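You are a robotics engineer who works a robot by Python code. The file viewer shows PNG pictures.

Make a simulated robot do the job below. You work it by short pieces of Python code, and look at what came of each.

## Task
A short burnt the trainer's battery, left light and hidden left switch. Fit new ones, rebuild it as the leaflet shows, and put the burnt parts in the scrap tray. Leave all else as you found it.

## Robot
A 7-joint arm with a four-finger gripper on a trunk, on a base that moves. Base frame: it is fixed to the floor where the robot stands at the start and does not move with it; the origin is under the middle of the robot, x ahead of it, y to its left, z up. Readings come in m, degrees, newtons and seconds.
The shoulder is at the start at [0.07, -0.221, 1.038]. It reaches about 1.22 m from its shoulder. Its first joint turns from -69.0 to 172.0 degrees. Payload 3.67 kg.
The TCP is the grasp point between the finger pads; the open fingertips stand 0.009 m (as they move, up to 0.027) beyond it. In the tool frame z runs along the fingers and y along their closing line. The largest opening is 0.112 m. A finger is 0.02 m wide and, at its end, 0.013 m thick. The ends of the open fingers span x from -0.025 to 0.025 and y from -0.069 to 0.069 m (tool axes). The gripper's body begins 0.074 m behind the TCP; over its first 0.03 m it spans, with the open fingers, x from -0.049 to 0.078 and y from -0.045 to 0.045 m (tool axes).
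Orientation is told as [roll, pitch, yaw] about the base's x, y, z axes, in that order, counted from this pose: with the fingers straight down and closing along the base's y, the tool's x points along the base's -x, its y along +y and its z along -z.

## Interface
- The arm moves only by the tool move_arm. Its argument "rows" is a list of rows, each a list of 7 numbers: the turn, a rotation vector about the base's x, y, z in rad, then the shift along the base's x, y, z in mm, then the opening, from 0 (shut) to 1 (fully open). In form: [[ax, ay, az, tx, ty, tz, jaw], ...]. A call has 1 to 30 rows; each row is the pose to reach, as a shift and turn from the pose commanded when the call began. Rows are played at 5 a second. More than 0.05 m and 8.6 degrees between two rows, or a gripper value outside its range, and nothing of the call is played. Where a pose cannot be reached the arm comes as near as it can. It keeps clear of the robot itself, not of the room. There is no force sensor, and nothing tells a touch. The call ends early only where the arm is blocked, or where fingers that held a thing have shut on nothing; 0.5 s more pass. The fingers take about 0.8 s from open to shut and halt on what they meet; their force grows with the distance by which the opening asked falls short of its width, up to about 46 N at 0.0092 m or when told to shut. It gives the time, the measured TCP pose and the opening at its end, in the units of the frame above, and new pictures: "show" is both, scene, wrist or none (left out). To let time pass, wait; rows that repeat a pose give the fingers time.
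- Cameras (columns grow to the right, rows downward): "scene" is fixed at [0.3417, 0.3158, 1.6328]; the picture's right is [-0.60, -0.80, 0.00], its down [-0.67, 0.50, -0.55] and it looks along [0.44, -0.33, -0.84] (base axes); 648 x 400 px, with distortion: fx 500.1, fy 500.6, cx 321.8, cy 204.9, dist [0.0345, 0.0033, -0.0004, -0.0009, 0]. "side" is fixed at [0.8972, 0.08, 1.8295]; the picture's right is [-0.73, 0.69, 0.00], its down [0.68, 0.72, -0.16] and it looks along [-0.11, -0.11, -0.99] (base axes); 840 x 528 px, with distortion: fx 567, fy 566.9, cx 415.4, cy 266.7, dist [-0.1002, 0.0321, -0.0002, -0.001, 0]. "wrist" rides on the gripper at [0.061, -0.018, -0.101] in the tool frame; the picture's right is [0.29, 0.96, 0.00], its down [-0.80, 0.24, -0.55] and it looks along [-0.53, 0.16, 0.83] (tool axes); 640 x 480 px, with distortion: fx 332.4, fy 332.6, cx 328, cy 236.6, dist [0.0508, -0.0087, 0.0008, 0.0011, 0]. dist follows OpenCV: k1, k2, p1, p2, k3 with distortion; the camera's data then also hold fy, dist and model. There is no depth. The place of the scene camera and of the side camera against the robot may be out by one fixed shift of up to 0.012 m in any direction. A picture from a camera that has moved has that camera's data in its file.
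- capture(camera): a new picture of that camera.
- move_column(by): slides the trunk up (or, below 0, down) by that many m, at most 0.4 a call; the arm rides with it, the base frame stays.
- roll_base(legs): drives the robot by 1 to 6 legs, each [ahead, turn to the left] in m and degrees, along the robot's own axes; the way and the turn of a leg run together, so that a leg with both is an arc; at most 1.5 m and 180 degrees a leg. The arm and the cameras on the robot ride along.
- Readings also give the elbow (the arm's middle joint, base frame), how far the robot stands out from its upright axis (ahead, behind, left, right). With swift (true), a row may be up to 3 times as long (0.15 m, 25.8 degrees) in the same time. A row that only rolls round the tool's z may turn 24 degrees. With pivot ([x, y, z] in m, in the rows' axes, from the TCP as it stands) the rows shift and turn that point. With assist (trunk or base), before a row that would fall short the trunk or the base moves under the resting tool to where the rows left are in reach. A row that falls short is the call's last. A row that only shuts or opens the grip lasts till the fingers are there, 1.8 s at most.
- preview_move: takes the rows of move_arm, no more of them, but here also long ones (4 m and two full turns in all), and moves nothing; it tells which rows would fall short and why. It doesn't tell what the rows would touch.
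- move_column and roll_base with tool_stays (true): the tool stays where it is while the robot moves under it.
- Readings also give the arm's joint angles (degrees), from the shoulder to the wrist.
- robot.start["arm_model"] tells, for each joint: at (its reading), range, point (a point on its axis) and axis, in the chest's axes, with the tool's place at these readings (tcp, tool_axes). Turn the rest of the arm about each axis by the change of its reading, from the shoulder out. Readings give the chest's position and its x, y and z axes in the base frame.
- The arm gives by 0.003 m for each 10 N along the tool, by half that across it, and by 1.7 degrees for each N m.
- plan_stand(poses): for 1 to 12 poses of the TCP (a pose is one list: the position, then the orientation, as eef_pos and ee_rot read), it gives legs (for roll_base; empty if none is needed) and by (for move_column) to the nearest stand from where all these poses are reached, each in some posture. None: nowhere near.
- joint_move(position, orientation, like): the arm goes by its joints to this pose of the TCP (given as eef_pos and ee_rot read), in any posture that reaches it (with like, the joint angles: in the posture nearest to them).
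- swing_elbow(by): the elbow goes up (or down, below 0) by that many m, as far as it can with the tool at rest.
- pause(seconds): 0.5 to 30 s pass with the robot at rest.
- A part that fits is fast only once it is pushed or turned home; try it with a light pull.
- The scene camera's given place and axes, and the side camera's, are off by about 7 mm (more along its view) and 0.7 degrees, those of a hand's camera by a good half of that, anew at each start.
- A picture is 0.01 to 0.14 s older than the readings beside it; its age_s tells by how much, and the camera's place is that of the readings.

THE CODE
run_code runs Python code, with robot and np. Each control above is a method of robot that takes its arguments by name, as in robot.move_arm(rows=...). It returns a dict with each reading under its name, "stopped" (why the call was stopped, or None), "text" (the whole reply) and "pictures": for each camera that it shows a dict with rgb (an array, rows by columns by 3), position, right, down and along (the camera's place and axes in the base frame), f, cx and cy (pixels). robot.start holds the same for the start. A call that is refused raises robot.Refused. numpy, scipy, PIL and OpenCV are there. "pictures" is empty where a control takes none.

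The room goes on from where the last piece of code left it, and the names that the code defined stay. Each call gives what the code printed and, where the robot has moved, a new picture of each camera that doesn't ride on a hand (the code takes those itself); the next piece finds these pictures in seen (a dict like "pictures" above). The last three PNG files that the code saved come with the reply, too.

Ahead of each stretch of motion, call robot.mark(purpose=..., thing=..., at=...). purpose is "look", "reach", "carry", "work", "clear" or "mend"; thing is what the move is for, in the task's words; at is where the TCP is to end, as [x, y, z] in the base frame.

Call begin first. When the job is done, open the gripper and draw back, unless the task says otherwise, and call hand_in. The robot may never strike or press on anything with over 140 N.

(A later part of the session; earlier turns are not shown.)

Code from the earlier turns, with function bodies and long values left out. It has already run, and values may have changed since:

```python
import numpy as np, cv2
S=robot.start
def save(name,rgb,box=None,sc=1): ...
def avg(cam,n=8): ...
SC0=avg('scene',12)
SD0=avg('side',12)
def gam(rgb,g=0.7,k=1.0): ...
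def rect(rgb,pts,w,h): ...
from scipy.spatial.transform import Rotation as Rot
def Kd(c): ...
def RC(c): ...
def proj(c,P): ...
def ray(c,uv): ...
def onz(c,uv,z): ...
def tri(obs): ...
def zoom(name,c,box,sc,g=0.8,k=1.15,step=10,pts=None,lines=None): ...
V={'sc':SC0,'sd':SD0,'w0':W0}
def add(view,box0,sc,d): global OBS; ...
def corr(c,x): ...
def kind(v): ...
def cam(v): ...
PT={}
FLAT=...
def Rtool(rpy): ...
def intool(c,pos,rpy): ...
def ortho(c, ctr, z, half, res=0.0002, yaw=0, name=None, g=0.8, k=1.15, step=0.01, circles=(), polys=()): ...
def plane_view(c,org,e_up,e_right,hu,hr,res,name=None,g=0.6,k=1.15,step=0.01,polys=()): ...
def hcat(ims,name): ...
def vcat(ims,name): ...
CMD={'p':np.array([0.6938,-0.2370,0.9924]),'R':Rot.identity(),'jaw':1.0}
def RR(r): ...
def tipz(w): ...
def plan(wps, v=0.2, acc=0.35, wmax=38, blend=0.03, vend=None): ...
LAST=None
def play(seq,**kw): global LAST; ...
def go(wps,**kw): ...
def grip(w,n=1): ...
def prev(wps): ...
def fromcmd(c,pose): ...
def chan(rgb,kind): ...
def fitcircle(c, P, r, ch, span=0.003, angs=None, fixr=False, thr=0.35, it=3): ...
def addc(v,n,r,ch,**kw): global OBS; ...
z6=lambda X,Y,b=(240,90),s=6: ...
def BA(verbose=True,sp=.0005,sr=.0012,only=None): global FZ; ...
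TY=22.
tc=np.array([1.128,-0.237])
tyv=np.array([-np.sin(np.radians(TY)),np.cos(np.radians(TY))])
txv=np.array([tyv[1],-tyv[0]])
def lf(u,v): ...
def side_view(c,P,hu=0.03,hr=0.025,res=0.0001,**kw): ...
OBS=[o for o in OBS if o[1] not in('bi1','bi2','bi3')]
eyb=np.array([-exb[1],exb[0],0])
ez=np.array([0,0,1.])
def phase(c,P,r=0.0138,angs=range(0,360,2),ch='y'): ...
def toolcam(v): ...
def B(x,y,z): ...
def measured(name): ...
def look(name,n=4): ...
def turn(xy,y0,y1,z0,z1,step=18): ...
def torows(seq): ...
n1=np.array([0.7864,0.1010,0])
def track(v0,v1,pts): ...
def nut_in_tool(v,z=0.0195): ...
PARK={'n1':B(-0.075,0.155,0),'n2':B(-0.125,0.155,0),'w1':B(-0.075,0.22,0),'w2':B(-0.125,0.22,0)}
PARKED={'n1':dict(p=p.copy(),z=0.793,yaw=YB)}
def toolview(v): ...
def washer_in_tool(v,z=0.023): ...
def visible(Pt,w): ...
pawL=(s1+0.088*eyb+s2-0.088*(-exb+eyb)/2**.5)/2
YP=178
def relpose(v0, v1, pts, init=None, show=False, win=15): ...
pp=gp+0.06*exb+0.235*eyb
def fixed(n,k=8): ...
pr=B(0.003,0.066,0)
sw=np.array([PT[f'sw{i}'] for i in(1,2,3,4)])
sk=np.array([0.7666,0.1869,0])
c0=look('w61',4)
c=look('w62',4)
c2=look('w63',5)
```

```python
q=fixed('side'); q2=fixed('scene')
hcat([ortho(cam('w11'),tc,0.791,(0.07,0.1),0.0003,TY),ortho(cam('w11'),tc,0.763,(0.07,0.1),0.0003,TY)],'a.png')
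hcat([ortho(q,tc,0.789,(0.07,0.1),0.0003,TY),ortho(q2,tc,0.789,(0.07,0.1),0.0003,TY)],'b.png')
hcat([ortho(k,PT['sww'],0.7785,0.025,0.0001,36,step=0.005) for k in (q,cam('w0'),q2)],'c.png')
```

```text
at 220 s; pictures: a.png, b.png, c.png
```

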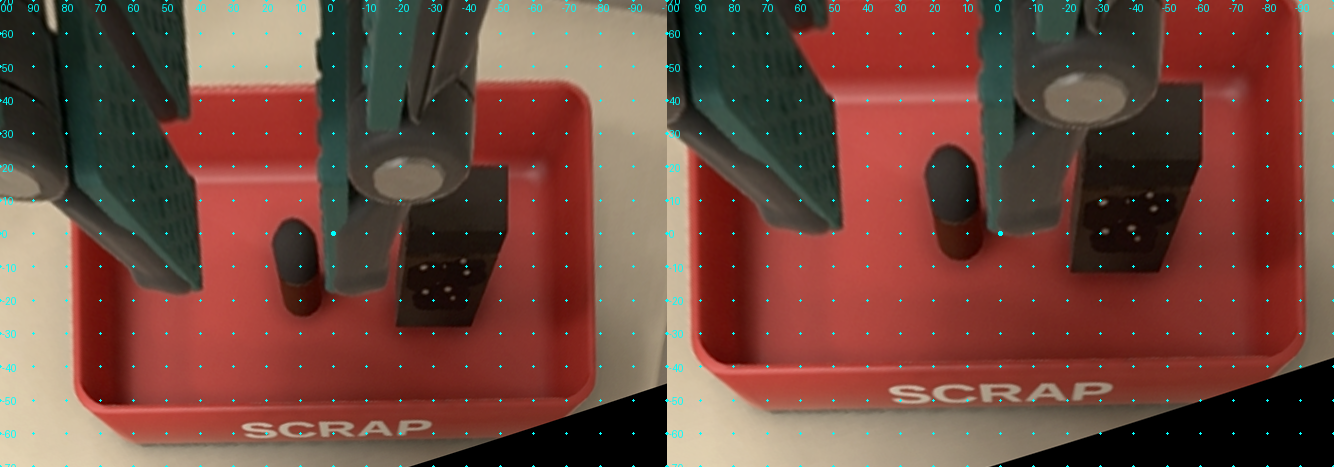

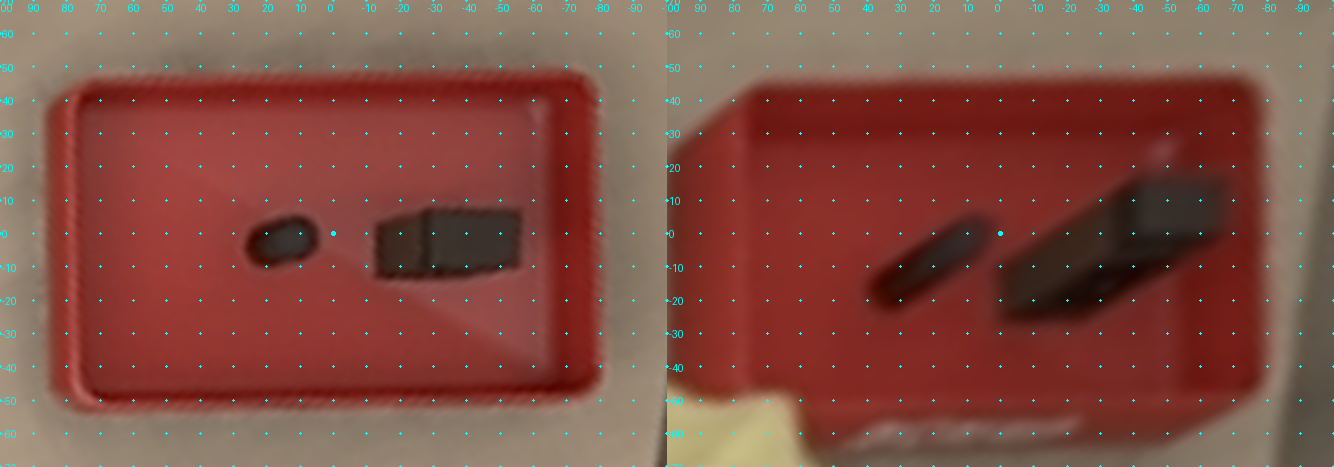

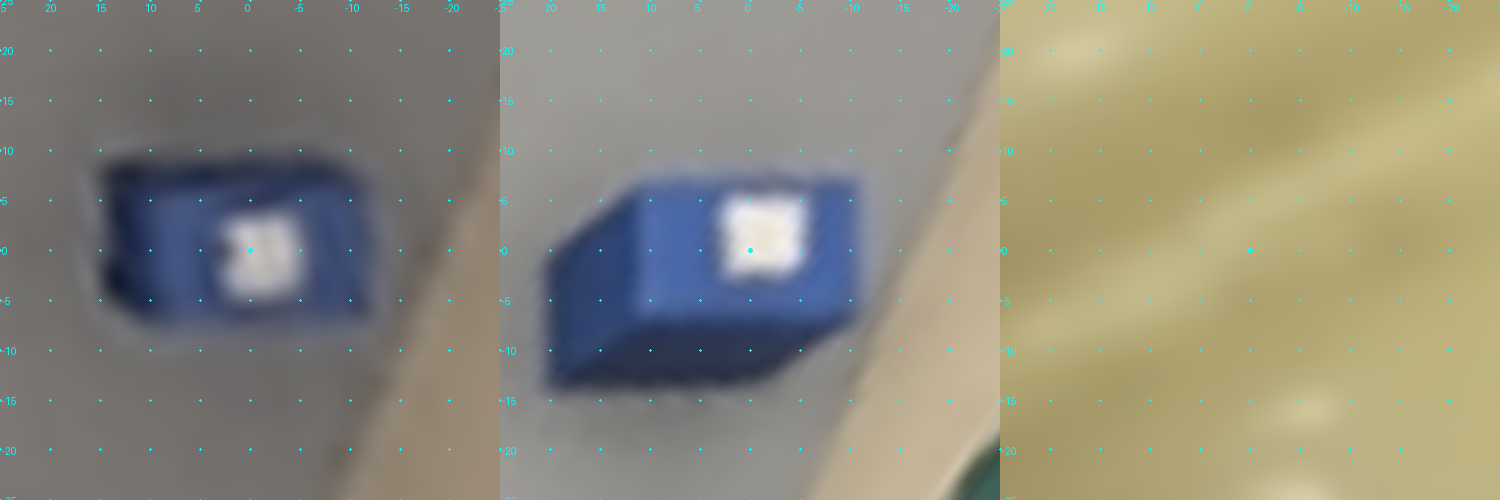

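```python
AM=S['arm_model']
def fk(q):
    R=np.eye(3); t=np.zeros(3); pts=[];ax=[]
    for i in range(7):
        a=np.array(AM['axis'][i]); p=np.array(AM['point'][i]); pts.append(R@p+t); ax.append(R@a)
        Ri=Rot.from_rotvec(a/np.linalg.norm(a)*np.radians(q[i]-AM['at'][i])).as_matrix(); t=t+R@(p-Ri@p); R=R@Ri
    ch=np.array(S['chest position'])
    return R@np.array(AM['tcp'])+t+ch,R,np.array(pts)+ch,np.array(ax)
def simik(q,seq):
    q=np.array(q,float); out=[]
    p0,R_,_,_=fk(q); r0=Rot.from_matrix(R_)
    for p,r,j in seq:
        for f in np.linspace(.2,1,5):
            pt=p0+(p-p0)*f; rt=Rot.from_rotvec((r*r0.inv()).as_rotvec()*f)*r0
            for it in range(3):
                P,R,pts,ax=fk(q); J=np.r_[np.cross(ax,P-pts).T,ax.T]; e=np.r_[pt-P,(rt*Rot.from_matrix(R).inv()).as_rotvec()]
                q+=np.degrees(J.T@np.linalg.solve(J@J.T+1e-6*np.eye(6),e))
        p0,r0=p,r; out.append(q.copy())
    return out
ped=tri([(cam('sd'),np.array([240,4.])),(cam('sc'),np.array([554,9.]))]); print(ped); ped=ped[0]
def clearance(q):
    P,R,pts,ax=fk(q); a,b=pts[3],pts[5]; t=np.clip((ped-a)@(b-a)/((b-a)@(b-a)),0,1); return np.linalg.norm(a+t*(b-a)-ped),pts[3]
q=LAST['joint angles']; print(fk(q)[0],fk(q)[2][3],LAST['elbow'])
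print('check',np.round(simik([131.9,-8.8,27.2,85.3,-19.3,-49.2,84.6],[(n1+ez*.846,RR(y),0) for y in range(-37,74,10)])[-1],1),'was [120.6, 5.7, 48.5, 85.1, -50.8, -61.0, -16.2]')
def lean(yaw,a): return Rot.from_rotvec(np.r_[tyv,0]*np.radians(-a))*RR(yaw)
ps=np.r_[tc+0.046*tyv-0.004*txv,0]; ns=np.array([0.9386,-0.350,0])
path=plan([(sk+ez*0.92,103,None),((0.85,0.085,0.935),103,None),((1.05,-0.175,0.915),lean(112,13),None),(ps+ez*0.85,lean(112,14),None),(ps+ez*0.80,lean(112,13),None),(ps+ez*0.86,lean(112,14),None),(ns+ez*0.86,126,None),(ns+ez*0.80,126,None),(ns+ez*0.92,126,None),(sk+ez*0.92,103,None)])
for q0 in (q,):
    for k,qq in enumerate(simik(q0,path)):
        if k%3==0: print(path[k][0],np.round(qq),*clearance(qq))
hcat([zoom(None,SD0,(0,0,300,70),4,step=20),zoom(None,SC0,(520,0,648,70),4,step=20)],'a.png')
```

```text
(array([ 0.72  , -0.4877,  1.0692]), [array([-0.1, -0.7]), array([-0.6,  0.3])])
[0.7671 0.1868 0.8715] [ 0.565  -0.2371  1.2019] [0.5636, -0.2377, 1.1994]
check [120.6   5.7  48.5  85.3 -51.  -60.7 -15.7] was [120.6, 5.7, 48.5, 85.1, -50.8, -61.0, -16.2]
[0.7666 0.1869 0.8785] [110.   5.  69.  81. -66. -75. -35.] 0.32550853713170286 [ 0.5638 -0.2368  1.2057]
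[0.8005 0.1454 0.9261] [112.   8.  70.  78. -65. -79. -40.] 0.31619815253133543 [ 0.5567 -0.2633  1.2209]
[0.875  0.0525 0.9325] [111.  14.  69.  72. -67. -80. -51.] 0.2786084411267783 [ 0.5552 -0.3107  1.2075]
[ 0.9478 -0.0422  0.9252] [109.  18.  68.  66. -70. -78. -64.] 0.23836550155332004 [ 0.5524 -0.3532  1.1861]
[ 1.0206 -0.1368  0.9179] [105.  21.  69.  56. -71. -75. -79.] 0.19606899727149482 [ 0.5541 -0.3742  1.1577]
[ 1.0955 -0.1916  0.8627] [ 98.  15.  71.  34. -70. -73. -95.] 0.19410246942995824 [ 0.5784 -0.3232  1.0947]
[ 1.104  -0.1986  0.848 ] [ 96.  13.  71.  29. -70. -73. -98.] 0.20332589293719147 [ 0.5829 -0.3066  1.08  ]
[ 1.0246 -0.2713  0.86  ] [101.  27.  69.  52. -72. -77. -97.] 0.11682487784557335 [ 0.542  -0.4278  1.1191]
[ 0.943  -0.3459  0.8509] [ 105.   37.   66.   65.  -73.  -81. -101.] 0.06624726726740601 [ 0.4932 -0.511   1.1326]
[ 0.9386 -0.35    0.8628] [ 105.   38.   66.   66.  -73.  -82. -102.] 0.06928148015036904 [ 0.4893 -0.5146  1.1384]
[ 0.9195 -0.2905  0.92  ] [110.  36.  67.  71. -71. -85. -93.] 0.12553342954556967 [ 0.4883 -0.5027  1.1715]
[ 0.883  -0.1766  0.92  ] [111.  32.  67.  79. -70. -83. -77.] 0.17913464748569696 [ 0.5035 -0.4693  1.188 ]
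[ 0.8465 -0.0626  0.92  ] [112.  26.  68.  83. -69. -81. -62.] 0.22856552459942556 [ 0.5249 -0.4156  1.2033]
[0.81   0.0514 0.92  ] [112.  17.  69.  84. -67. -79. -49.] 0.26974813155856375 [ 0.5449 -0.3438  1.2156]
[0.7751 0.1604 0.92  ] [112.   8.  70.  81. -65. -78. -38.] 0.3187481281916443 [ 0.5564 -0.2609  1.2223]
at 220 s; pictures: a.png
```

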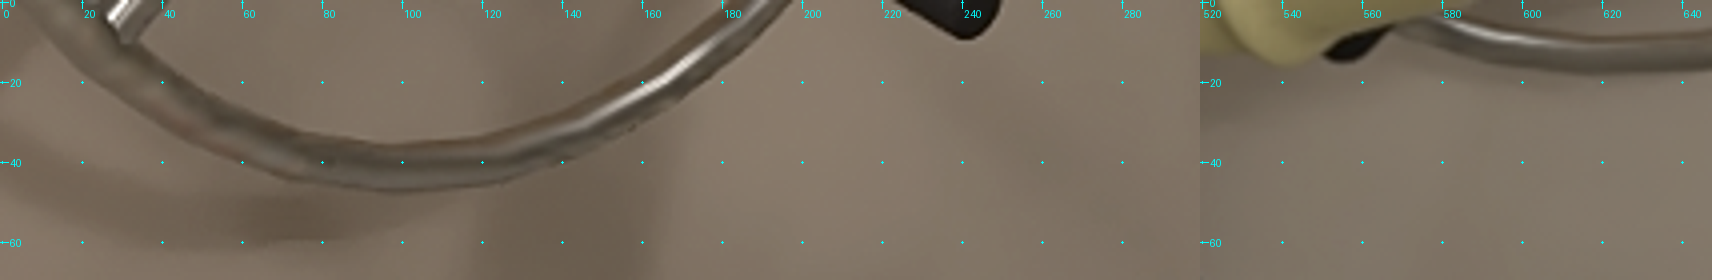

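```python
def swing_sim(q,by):
    q=np.array(q,float); P0,R0_,pts,_=fk(q); zt=pts[3][2]+by
    for it in range(400):
        P,R,pts,ax=fk(q); J=np.r_[np.cross(ax,P-pts).T,ax.T]; n=np.linalg.svd(J)[2][-1]
        dz=sum(np.cross(ax[i],pts[3]-pts[i])[2]*n[i] for i in range(3))
        if abs(pts[3][2]-zt)<0.002: break
        e=np.r_[P0-P,Rot.from_matrix(R0_@R.T).as_rotvec()]
        q+=np.degrees(n*0.01*np.sign(dz*(zt-pts[3][2]))+np.linalg.pinv(J)@e)
    return q
for by in (0.08,0.12,0.15):
    q0=swing_sim(q,by); qs=simik(q0,path); k=np.argmin([clearance(a)[0] for a in qs])
    print(by,np.round(q0),'min',clearance(qs[k]),path[k][0],'end',np.round(qs[-1]))
    q3=simik(qs[-1],[(pr+ez*0.85,RR(178),0),(pp+ez*0.81,RR(178),0),(PARK['w1']+ez*0.79,RR(103),0)]); print('   later',np.round(q3[1]),np.round(q3[2]))
```

```text
0.08 [120.  -0.  53.  81. -50. -64. -42.] min (np.float64(0.07917812096642109), array([ 0.497 , -0.4872,  1.1756])) [ 0.9386 -0.35    0.8198] end [122.   0.  55.  80. -49. -68. -42.]
   later [ 103.  -18.   65.   53.  -61.  -75. -113.] [118. -20.  58.  81. -52. -58. -21.]
0.12 [126.  -6.  43.  81. -37. -58. -49.] min (np.float64(0.10120257396095304), array([ 0.5012, -0.4581,  1.2112])) [ 0.9386 -0.35    0.8198] end [129.  -5.  45.  80. -36. -62. -50.]
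   later [ 108.  -20.   57.   53.  -52.  -71. -116.] [125. -25.  51.  81. -37. -52. -29.]
0.15 [132. -13.  33.  81. -21. -54. -59.] min (np.float64(0.12774377539238824), array([ 0.5074, -0.4153,  1.2455])) [ 0.9386 -0.35    0.8198] end [135. -12.  34.  80. -19. -57. -60.]
   later [ 112.  -24.   47.   53.  -39.  -67. -120.] [133. -32.  43.  81. -18. -47. -40.]
at 220 s; pictures: none, as the robot has not moved
```

```python
def route(yt,yn,yi):
    a=plan([(sk+ez*0.92,103,None),((0.85,0.085,0.935),103+(yt-112)*0.3,None),((1.05,-0.175,0.915),lean(yt,13),None),(ps+ez*0.85,lean(yt,14),None),(ps+ez*0.80,lean(yt,13),None),(ps+ez*0.86,lean(yt,14),None)])
    b=[((ps+ez*.86)*(1-f)+(ns+ez*.86)*f,lean(yt+(yn-yt)*f,14*(1-f)),0) for f in np.linspace(.1,1,10)]+[(ns+ez*0.80,RR(yn),0),(ns+ez*0.92,RR(yn),0)]
    c=[((ns+ez*.92)*(1-f)+(sk+ez*.92)*f,RR(yn+(yi-yn)*f),0) for f in np.linspace(.1,1,10)]+[(sk+ez*0.816,RR(yi),0)]
    return a,b,c
for (yt,yn,yi),by0,by1 in [((22,-54,-77),0,0),((22,-54,-77),0.08,0),((22,36,13),0.12,0),((112,126,103),0.165,0),((112,126,103),0,0.06),((112,126,103),0,0.075),((112,126,103),0,0.085)]:
    a,b,c=route(yt,yn,yi); q0=swing_sim(q,by0) if by0 else q
    qa=simik(q0,a); q1=swing_sim(qa[-1],by1) if by1 else qa[-1]; qb=simik(q1,b); qc=simik(qb[-1],c)
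    k=np.argmin([clearance(x)[0] for x in qb]); print((yt,yn,yi),by0,by1,'tray',np.round(q1),'min',clearance(qb[k]),'end',np.round(qc[-1]))
```

```text
(22, -54, -77) 0 0 tray [ 99.  12.  62.  28. -60. -71.  -9.] min (np.float64(0.07694714405874853), array([ 0.5013, -0.481 ,  1.1741])) end [118.  -2.  49.  81. -50. -59. 138.]
(22, -54, -77) 0.08 0 tray [103.   9.  40.  28. -38. -67. -13.] min (np.float64(0.13137263188162646), array([ 0.5153, -0.3956,  1.2461])) end [130. -17.  27.  81. -14. -48. 116.]
(22, 36, 13) 0.12 0 tray [104.   6.  25.  28. -22. -65. -16.] min (np.float64(0.1317095977271967), array([ 0.5153, -0.395 ,  1.2466])) end [130. -18.  27.  81. -13. -48.  26.]
(112, 126, 103) 0.165 0 tray [ 105.    3.   14.   28.  -10.  -65. -110.] min (np.float64(0.15276099924070857), array([ 0.522 , -0.3523,  1.2629])) end [133. -24.  19.  81.   2. -47. -74.]
(112, 126, 103) 0 0.06 tray [ 105.    2.   11.   28.   -6.  -64. -111.] min (np.float64(0.15862845256719552), array([ 0.524 , -0.3393,  1.2661])) end [134. -26.  17.  81.   6. -48. -77.]
(112, 126, 103) 0 0.075 tray [ 106.   -0.    0.   28.    5.  -64. -114.] min (np.float64(0.17570155473099236), array([ 0.5302, -0.298 ,  1.2712])) end [136. -32.  10.  81.  19. -49. -85.]
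(112, 126, 103) 0 0.085 tray [ 106.   -0.    0.   28.    5.  -64. -114.] min (np.float64(0.17570155473099236), array([ 0.5302, -0.298 ,  1.2712])) end [136. -32.  10.  81.  19. -49. -85.]
at 220 s; pictures: none, as the robot has not moved
```

```python
robot.mark(purpose='carry',thing='burnt left switch to the scrap tray',at=list(ps+ez*0.798))
hp=ps+ez*0.83-np.r_[txv,0]*0.007
go([(sk+ez*0.92,103,None),((0.85,0.085,0.935),103,None),((1.05,-0.165,0.91),lean(112,13),None),(hp+ez*0.03-np.r_[txv,0]*0.007,lean(112,14),None),(hp,lean(112,13),None)],v=0.22,blend=0.04)
print(LAST['elbow'])
c=look('w64',4)
hcat([ortho(c,ps,0.790,(0.06,0.06),0.0002,TY,polys=[[(.02,.025),(.02,-.025),(-.02,-.025),(-.02,.025),(.02,.025)]]),zoom(None,c,(150,0,550,300),2,step=20)],'a.png')
```

```text
t=224.5 rows=17 cmd=[ 1.1006 -0.1985  0.83  ] rpy=[-13.   0. 112.] err_mm=[ 0.6 -0.9 -0.1] err_deg=[-0.02 -0.22 -0.2 ] open=0.014 j=[95.5, 13.7, 70.1, 30.9, -69.9, -72.1, -96.6] stopped=None
[0.5834, -0.3108, 1.076]
w64 meas - cmd [ 0.62 -0.45  0.25] [-0.04 -0.13 -0.18]
at 225 s; pictures: scene, side, a.png
```

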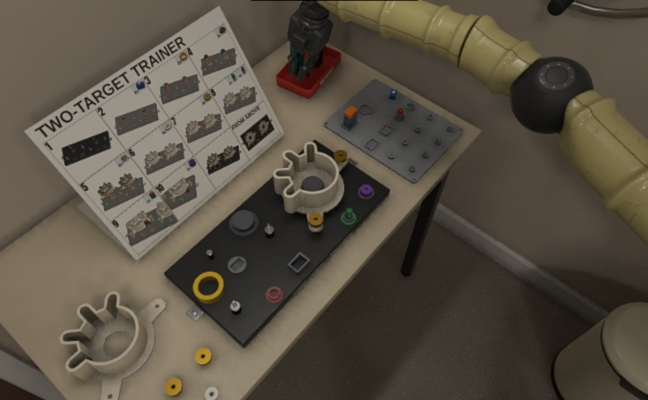

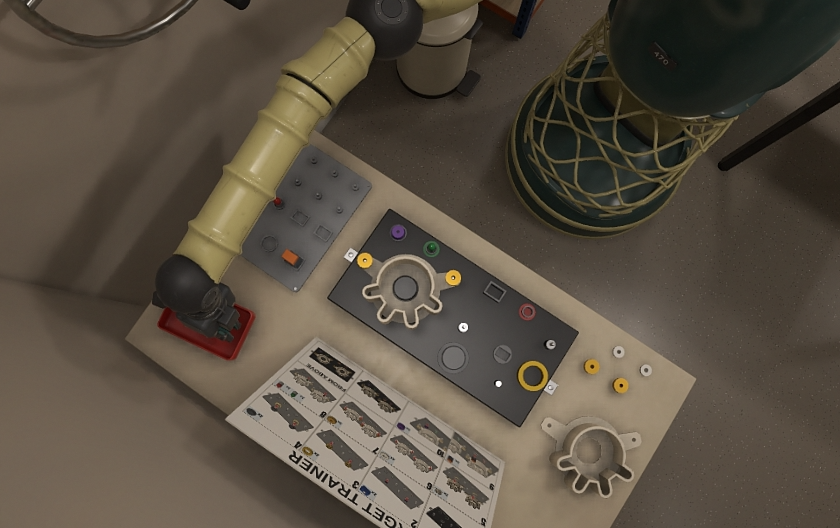

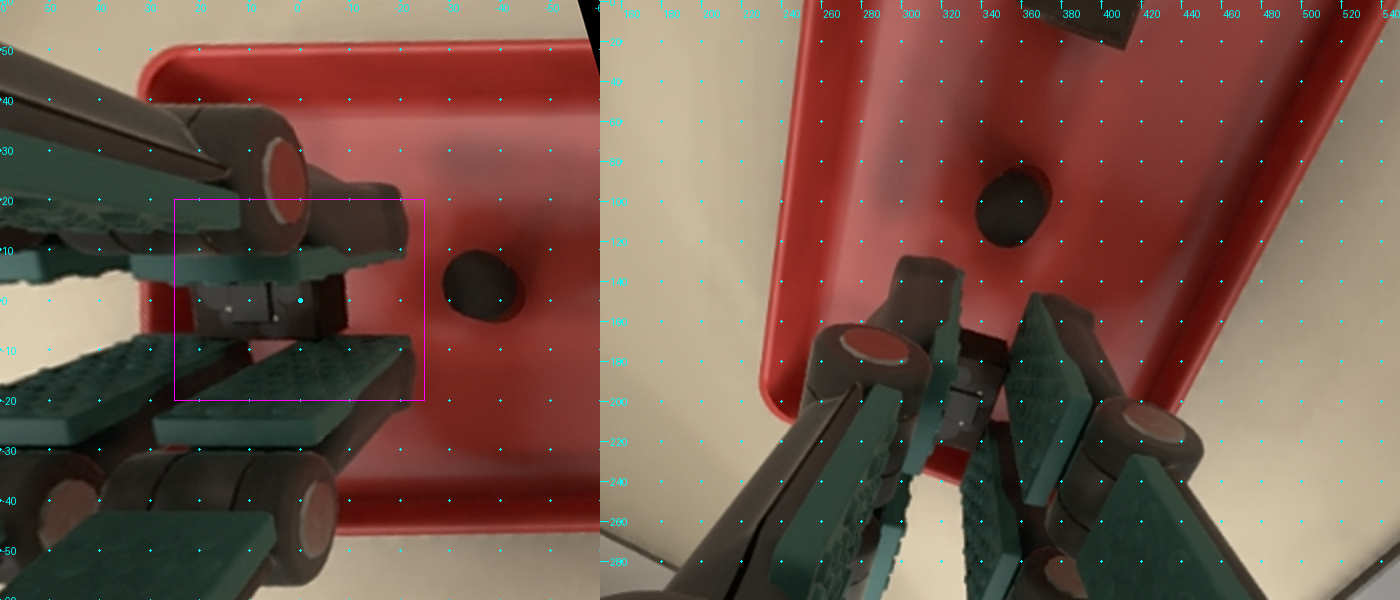

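```python
ps2=ps+np.r_[tyv,0]*0.0008+np.r_[txv,0]*0.001
go([(ps2+ez*0.7988,lean(112,12),None)],v=0.06,acc=0.12)
robot.mark(purpose='clear',thing='burnt left switch',at=list(hp+ez*0.03))
grip(0.024)
go([(ps2+ez*0.86-np.r_[txv,0]*0.0125,lean(112,13),None)],v=0.1,acc=0.2)
c=look('w65',3)
zoom('a.png',c,(150,0,550,300),3,step=20)
robot.mark(purpose='reach',thing='new switch',at=list(ns+ez*0.80))
print(LAST['elbow'],[(b,np.round(swing_sim(LAST['joint angles'],b))) for b in (0.06,0.07,0.08)])
```

```text
t=226.2 rows=6 cmd=[ 1.1077 -0.1947  0.7988] rpy=[-12.   0. 112.] err_mm=[ 0.8 -0.5 -0.2] err_deg=[-0.09 -0.04 -0.1 ] open=0.014 j=[92.6, 9.7, 69.7, 23.0, -68.6, -72.9, -100.4] stopped=None
t=226.7 rows=1 cmd=[ 1.1077 -0.1947  0.7988] rpy=[-12.   0. 112.] err_mm=[ 0.9 -0.7 -0.4] err_deg=[-0.09 -0.04 -0.1 ] open=0.0244 j=[92.5, 9.6, 69.7, 22.7, -68.6, -72.9, -100.6] stopped=None
t=228.4 rows=6 cmd=[ 1.0961 -0.1994  0.86  ] rpy=[-13.   0. 112.] err_mm=[-0.2 -0.2 -0.1] err_deg=[ 0.15  0.17 -0.2 ] open=0.0244 j=[97.3, 14.5, 70.8, 32.2, -70.0, -74.1, -96.0] stopped=None
w65 meas - cmd [ 0.46 -0.16  0.23] [ 0.13  0.14 -0.19]
[0.5755, -0.3164, 1.0918] [(0.06, array([ 106.,    7.,   27.,   32.,  -25.,  -65., -105.])), (0.07, array([ 107.,    3.,   12.,   32.,   -8.,  -64., -110.])), (0.08, array([ 108.,   -0.,   -0.,   32.,    6.,  -64., -114.]))]
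at 228 s; pictures: scene, side, a.png
```

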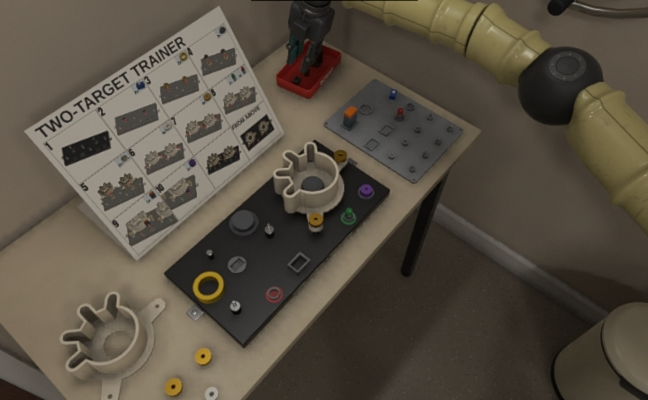

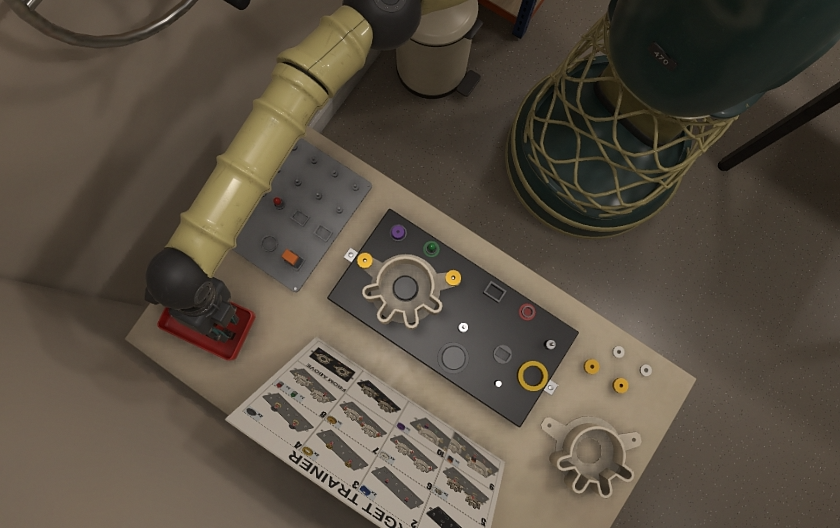

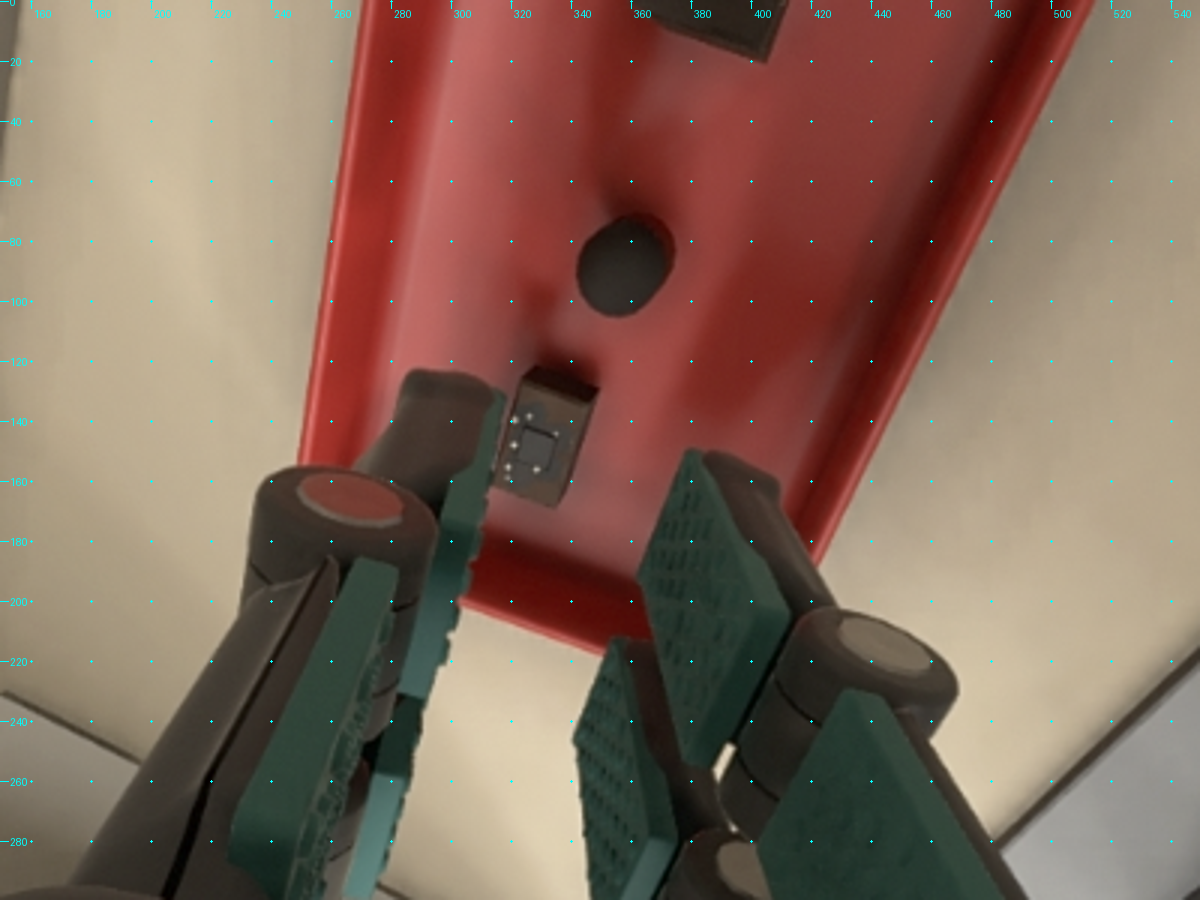

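```python
r=robot.swing_elbow(by=0.07); print(r['text']); print((np.array(r['eef_pos'])-CMD['p'])*1000,np.degrees((RR(r['ee_rot'])*CMD['R'].inv()).as_rotvec()))
seq=plan([(ns+ez*0.865+[0.01,0.01,0],126,0.028),(ns+ez*0.835,126,0.028)],v=0.18,blend=0.025)
qs=simik(r['joint angles'],seq); cl=min(clearance(x)[0] for x in qs); print(cl,clearance(qs[-1]),np.round(qs[-1]))
assert cl>0.145
play(seq); print(LAST['elbow'])
c=look('w66',5)
zoom('b.png',c,(0,0,640,480),2.2,step=20)
ortho(c,ns,0.7785,0.025,0.00006,126,'a.png',step=0.005,polys=[[(.011,.007),(.011,-.007),(-.011,-.007),(-.011,.007),(.011,.007)]])
```

```text
clock: 230.2
eef_pos: [1.0954, -0.1992, 0.8604]
ee_rot: [-13.1, -0.3, 111.9]
opening: 0.0244
joint angles: [106.7, 5.5, 21.0, 32.5, -18.2, -64.1, -106.7]
elbow: [0.5757, -0.2604, 1.1569]
trunk travel left (down, up): [-0.486, 0.354]
robot x, y, heading: [-0.001, -0.0004, 0.0]
stands out: [1.134, 0.28, 0.3, 0.336]
chest position: [-0.0001, 0.0014, 1.038]
chest axes: [[1.0, -0.0001, -0.0001], [0.0001, 1.0, -0.0003], [0.0001, 0.0003, 1.0]]
[-0.6971  0.2142  0.4   ] [ 0.3156  0.0194 -0.1003]
0.1514563733447787 (np.float64(0.1514563733447787), array([ 0.5086, -0.3807,  1.271 ])) [ 122.   19.   15.   66.  -27.  -60. -120.]
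t=232.7 rows=10 cmd=[ 0.9386 -0.35    0.835 ] rpy=[  0.   0. 126.] err_mm=[ 0.5 -0.9  0.6] err_deg=[ 0.01 -0.36  0.  ] open=0.0275 j=[122.4, 18.2, 13.7, 66.5, -25.0, -58.9, -120.6] stopped=None
[0.5039, -0.3761, 1.2709]
w66 meas - cmd [ 0.09 -0.93  0.17] [ 0.02 -0.19  0.03]
at 233 s; pictures: scene, side, b.png, a.png
```

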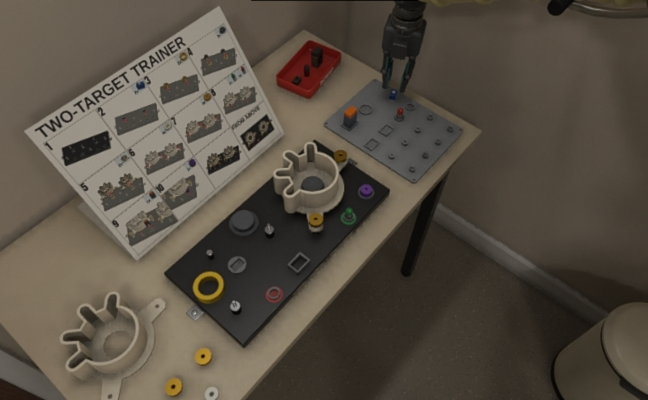

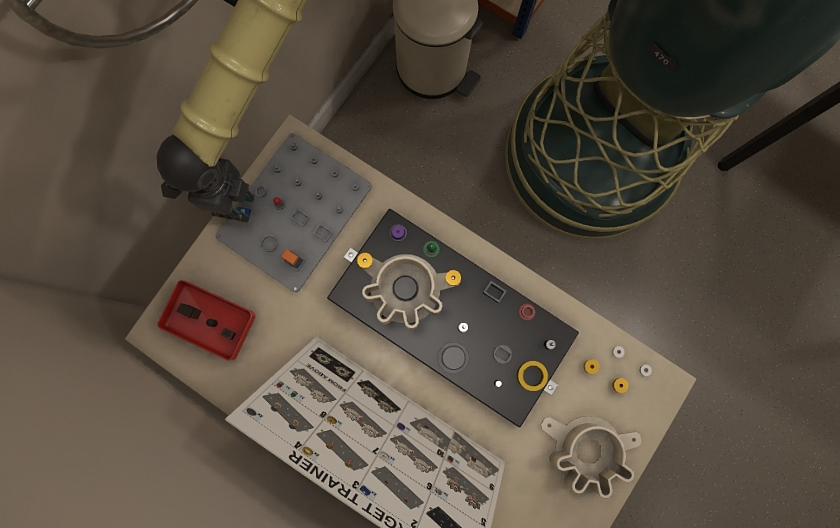

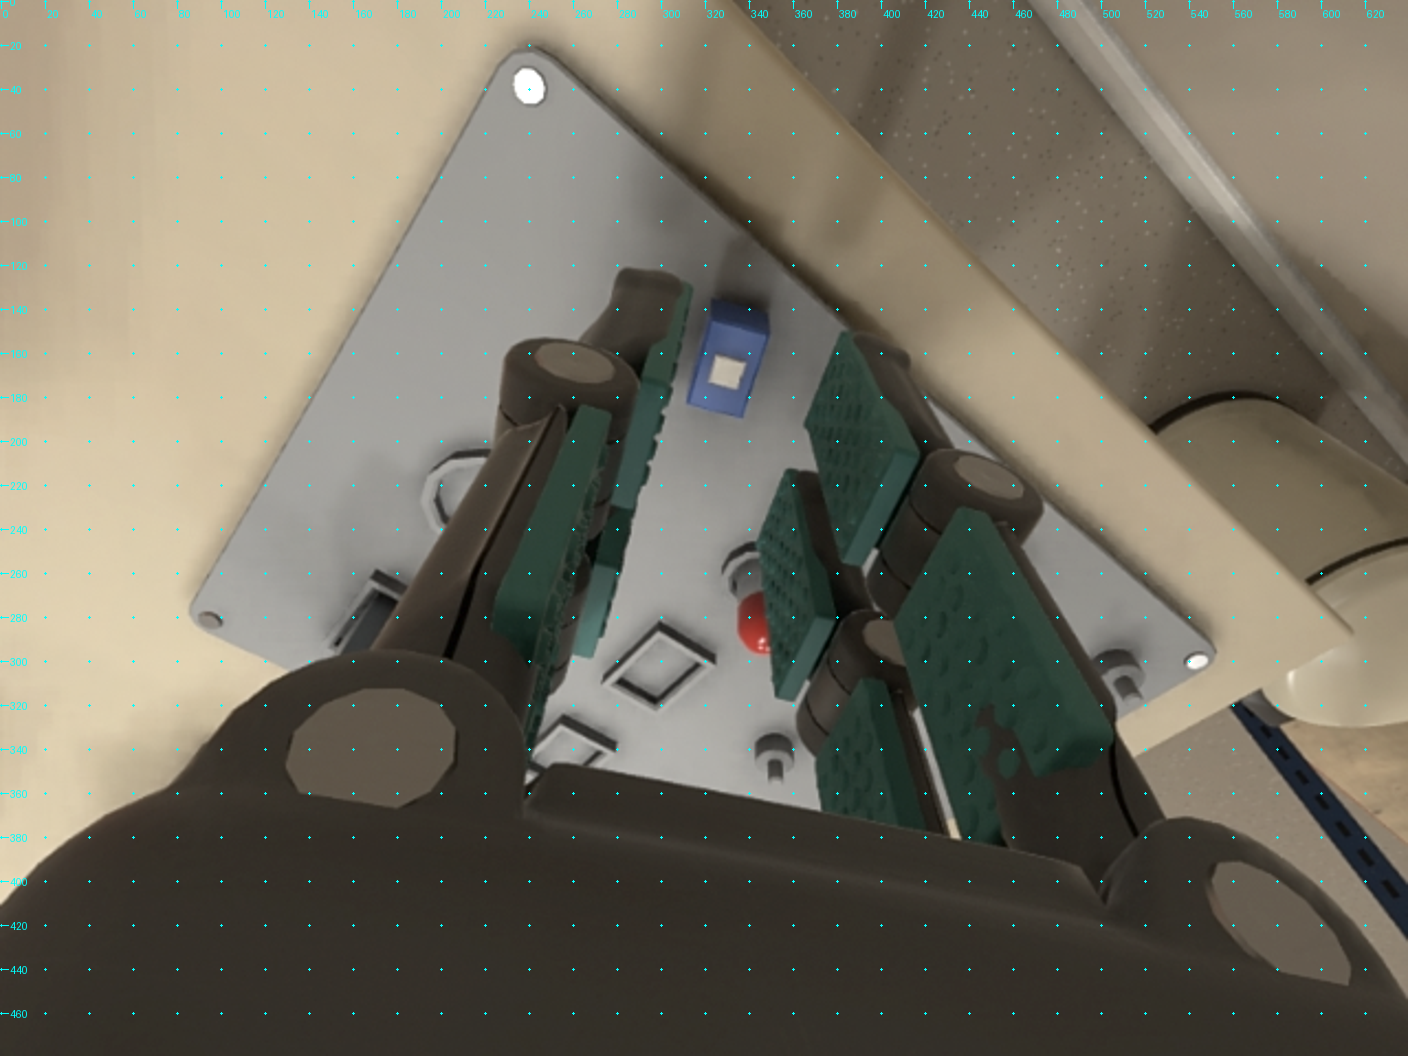

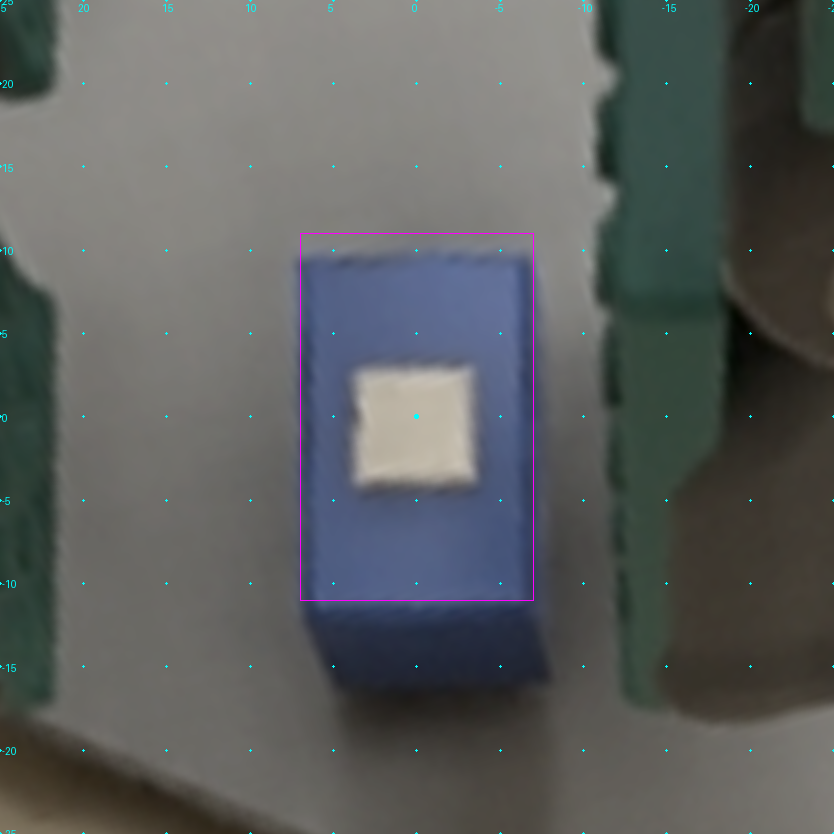

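```python
def blob(v,u0,v0,r=7,ch='l'):
    I=chan(V[v]['rgb'],ch)[v0-r:v0+r+1,u0-r:u0+r+1]; lo,hi=np.percentile(I,15),np.percentile(I,95); W=np.clip((I-(lo+hi)/2)/(0.5*(hi-lo))+.5,0,1)
    yy,xx=np.mgrid[-r:r+1,-r:r+1]; return np.array([u0+(W*xx).sum()/W.sum(),v0+(W*yy).sum()/W.sum()])
for n,uv in [('pBR',blob('w66',240,39,12)),('pFR',blob('w66',543,300,6)),('sww',blob('w66',330,168,12)),('pBL',np.array([94.5,281.5])),('sq1',np.array([298.7,303.5]))]:
    print(n,uv,proj(cam('w66'),PT[n])[0]); OBS.append(('w66',n,uv))
BA(sp=.0004,sr=.001,only=['sww','nbat','pBL','pBR','pFR','sq1','sw1','dA','rring'])
```

```text
pBR [239.9486  38.8688] [240.5203  39.1837]
pFR [543.9028 300.5163] [544.3141 299.8768]
sww [329.769  168.9168] [329.1785 171.4834]
pBL [ 94.5 281.5] [ 95.1728 283.283 ]
sq1 [298.7 303.5] [297.859  305.1995]
cost 60.904527557344615 208 FZ [0.3527 0.3249 0.5037]
sc [4.0771 0.3157 0.5548] [ 0.0541 -0.2458  0.2148] +- [2.4698 2.3722 1.7929]
sd [ 2.7324 -2.8629 -5.6499] [-0.2731 -0.2904  0.1912] +- [3.2826 3.3503 1.5785]
w [-0.9808 -0.0783 -3.047 ] [0.158  0.1721 0.0147] +- [0.2571 0.6182 0.9612]
w0 [-0.08  0.01  0.17] [ 0.029  0.024 -0.024]; w1 [-0.13 -0.5   0.94] [0.002 0.004 0.023]; w10 [-0.3   0.63  0.02] [ 0.004 -0.04  -0.011]; w12 [ 0.05  0.13 -0.11] [-0.009 -0.011 -0.008]; w2 [-0.03  0.24  0.02] [ 0.005 -0.016 -0.038]; w29 [ 0.18 -0.19  0.1 ] [0.017 0.004 0.001]; w4 [ 0.26 -0.11  0.08] [0.02  0.003 0.037]; w41 [-0.45 -0.11  0.19] [ 0.009 -0.026 -0.017]; w44 [ 0.35  0.04 -0.26] [-0.025 -0.003  0.016]; w49 [-0.36  0.01 -0.92] [-0.024  0.03   0.006]; w55 [ 0.65  0.05 -0.3 ] [-0.042 -0.009  0.002]; w59 [-0.05 -0.08  0.05] [ 0.004 -0.003 -0.005]; w60 [-0.18  0.19 -0.04] [ 0.014 -0.002 -0.004]; w66 [-0.07  0.13  0.07] [0.013 0.004 0.031]; w7 [-0.09 -0.46 -0.12] [-0.021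  0.02  -0.001]; 
dA [0.7731 0.1847 0.7961] [0.3 0.2 1.2] w60:[-0.  -0.1] w59:[ 0. -0.] w55:[-0.1  0.1]
nbat [ 0.9307 -0.2114  0.8095] [0.6 0.5 1.4] sd:[-0.2 -0.2] sc:[-0.1  0.4] w0:[0.  0.2]
pBL [ 0.9655 -0.1703  0.765 ] [0.4 0.5 1.2] sd:[-0.1  0.3] sc:[0.1 0. ] w0:[-0.2  0.4] w66:[0.1 0.3]
pBR [ 1.0069 -0.3518  0.7652] [0.4 0.4 1.3] sd:[0.1 0.1] sc:[-0.1  0.1] w66:[ 0.1 -0.1]
pFR [ 0.7662 -0.4069  0.7653] [0.7 0.5 1.2] sd:[0.4 0.4] sc:[ 0.4 -0.1] w66:[ 0.  -0.2]
rring [0.678  0.1633 0.7812] [0.2 0.2 1.1] sd:[-0.1  0.4] sc:[0.1 0.2] w1:[ 0. -0.] w4:[-0.2  0. ] w2:[ 0.1 -0.2] w7:[ 0.  -0.1] w10:[0.3 0. ] w49:[ 0.5 -0.1] w55:[ 0.1 -0.3] w60:[-0.   0.1]
sq1 [ 0.8669 -0.2677  0.7667] [0.5 0.4 1.2] sd:[-0.1 -0.1] sc:[-0.2 -0.2] w0:[-0.2 -0.6] w66:[-0.3  0.1]
sw1 [0.7758 0.1776 0.7947] [0.3 0.3 1.2] w59:[-0.1  0.4] w55:[ 0.1 -0.6]
sww [ 0.9392 -0.3506  0.7801] [0.5 0.4 1.3] sd:[0.1 0.1] sc:[-0.1  0.3] w0:[-0.6  0. ] w66:[-0.1  0. ]
at 233 s; pictures: none, as the robot has not moved
```

```python
ns=np.array([0.9391,-0.3502,0])
go([(ns+ez*0.7997,126,None)],v=0.07,acc=0.15)
c0=look('w67',3)
grip(0.005)
c=look('w68',3)
hcat([zoom(None,cam(q),(295,155,365,235),7,g=0.55) for q in ('w67','w68','w62')],'a.png')
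```

```text
t=233.9 rows=5 cmd=[ 0.9391 -0.3502  0.7997] rpy=[  0.   0. 126.] err_mm=[-0.5 -0.2 -1.1] err_deg=[ 0.04 -0.22  0.  ] open=0.0275 j=[120.0, 18.2, 13.7, 66.3, -25.2, -56.7, -120.6] stopped=None
w67 meas - cmd [-0.28 -0.27 -0.66] [ 0.05 -0.18  0.06]
t=234.5 rows=1 cmd=[ 0.9391 -0.3502  0.7997] rpy=[  0.   0. 126.] err_mm=[-0.1 -1.2  1.2] err_deg=[ 0.04 -0.22  0.  ] open=0.0146 j=[119.9, 18.2, 13.8, 66.1, -25.1, -56.8, -120.6] stopped=None
w68 meas - cmd [ 0.15 -0.59  0.56] [ 0.07 -0.14  0.04]
at 235 s; pictures: scene, side, a.png
```

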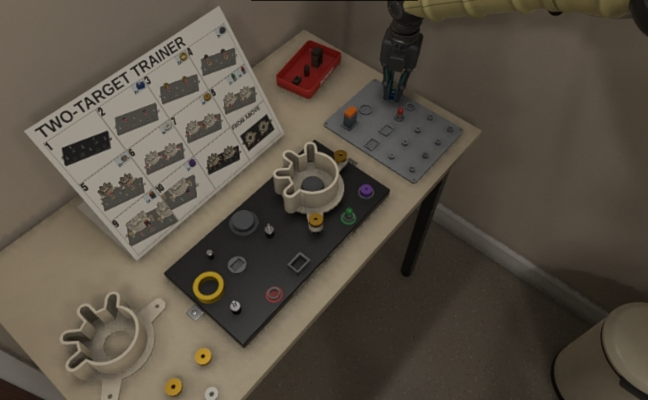

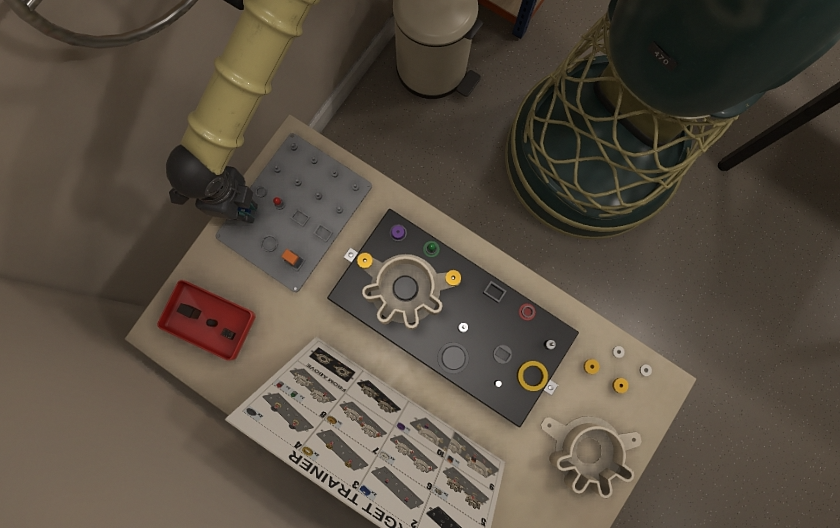

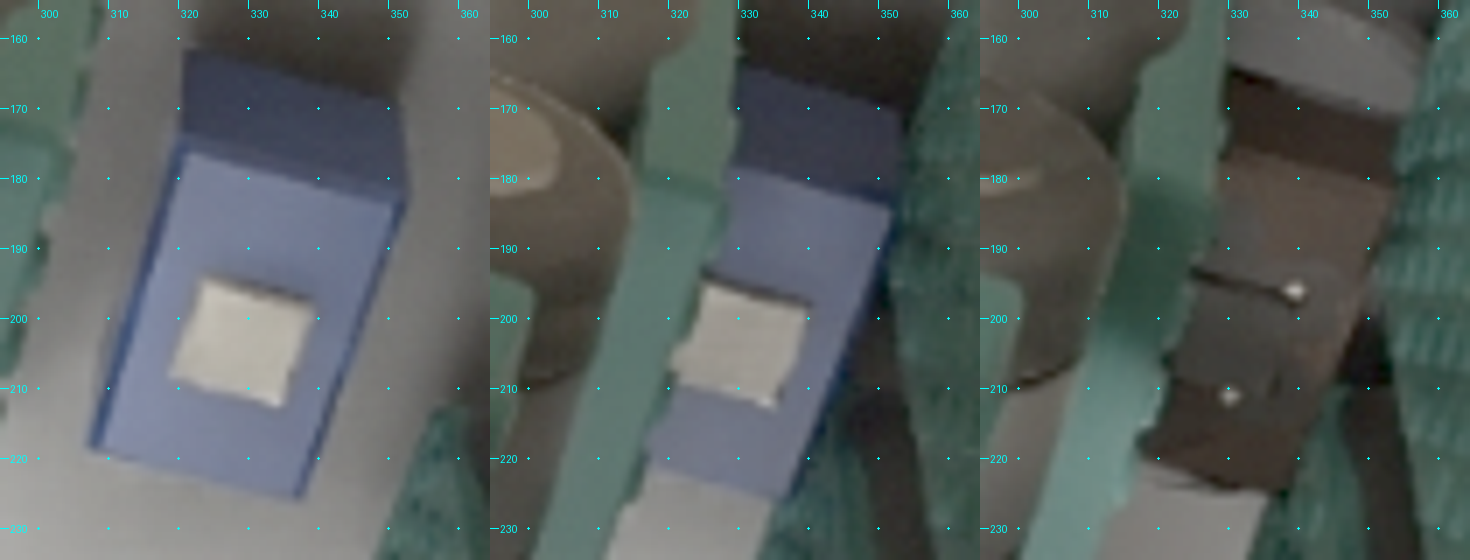

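```python
robot.mark(purpose='carry',thing='new switch',at=list(sk+ez*0.816))
seq=plan([(ns+ez*0.87,126,None),((0.90,-0.23,0.925),121,None),((0.79,0.115,0.925),104,None),(sk+ez*0.89,103,None),(sk+ez*0.832,103,None)],v=0.22,acc=0.3,blend=0.035)
print(robot.preview_move(rows=torows(seq))['text'])
play(seq)
c=look('w69',5)
zoom('a.png',c,(285,115,385,245),8,g=0.55)
def landmark(v,verbose=True):
    c=cam(v); out=[]
    d=c['position']-PT['rring']; a0=np.degrees(np.arctan2(d[1],d[0]))
    P,r,k,e=fitcircle(c,PT['rring'],0.0156,'r',angs=np.arange(a0-95,a0+95,5)); 
    if verbose: print('ring offset',np.round((P-PT['rring'])[:2]*1000,2),round(r*1000,2),k)
    return P-PT['rring']
for v in('w60','w61','w62','w63','w69'): landmark(v)
sq=lambda a,b:[[(a,b),(a,-b),(-a,-b),(-a,b),(a,b)]]
hcat([ortho(cam(v),sk,0.7872,0.022,0.0001,103,step=0.005,g=0.55,polys=sq(.013,.0087),circles=[(0,0,.017)]) for v in('w60','w63','w69')],'b.png')
```

```text
every row is in reach
t=239.6 rows=20 cmd=[0.7666 0.1869 0.832 ] rpy=[  0.   0. 103.] err_mm=[ 0.3 -0.3  0.6] err_deg=[ 0.22 -0.05  0.2 ] open=0.0146 j=[130.2, -14.9, 30.1, 81.3, -17.9, -50.0, -60.9] stopped=None
w69 meas - cmd [ 0.52 -0.42 -0.29] [ 0.14 -0.01  0.16]
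ring offset [ 0.02 -0.05] 15.4 36
ring offset [0.49 0.08] 15.45 38
ring offset [0.44 0.07] 15.43 38
ring offset [-0.01  0.25] 15.45 38
ring offset [ 0.89 -0.02] 15.43 38
at 240 s; pictures: scene, side, a.png, b.png
```

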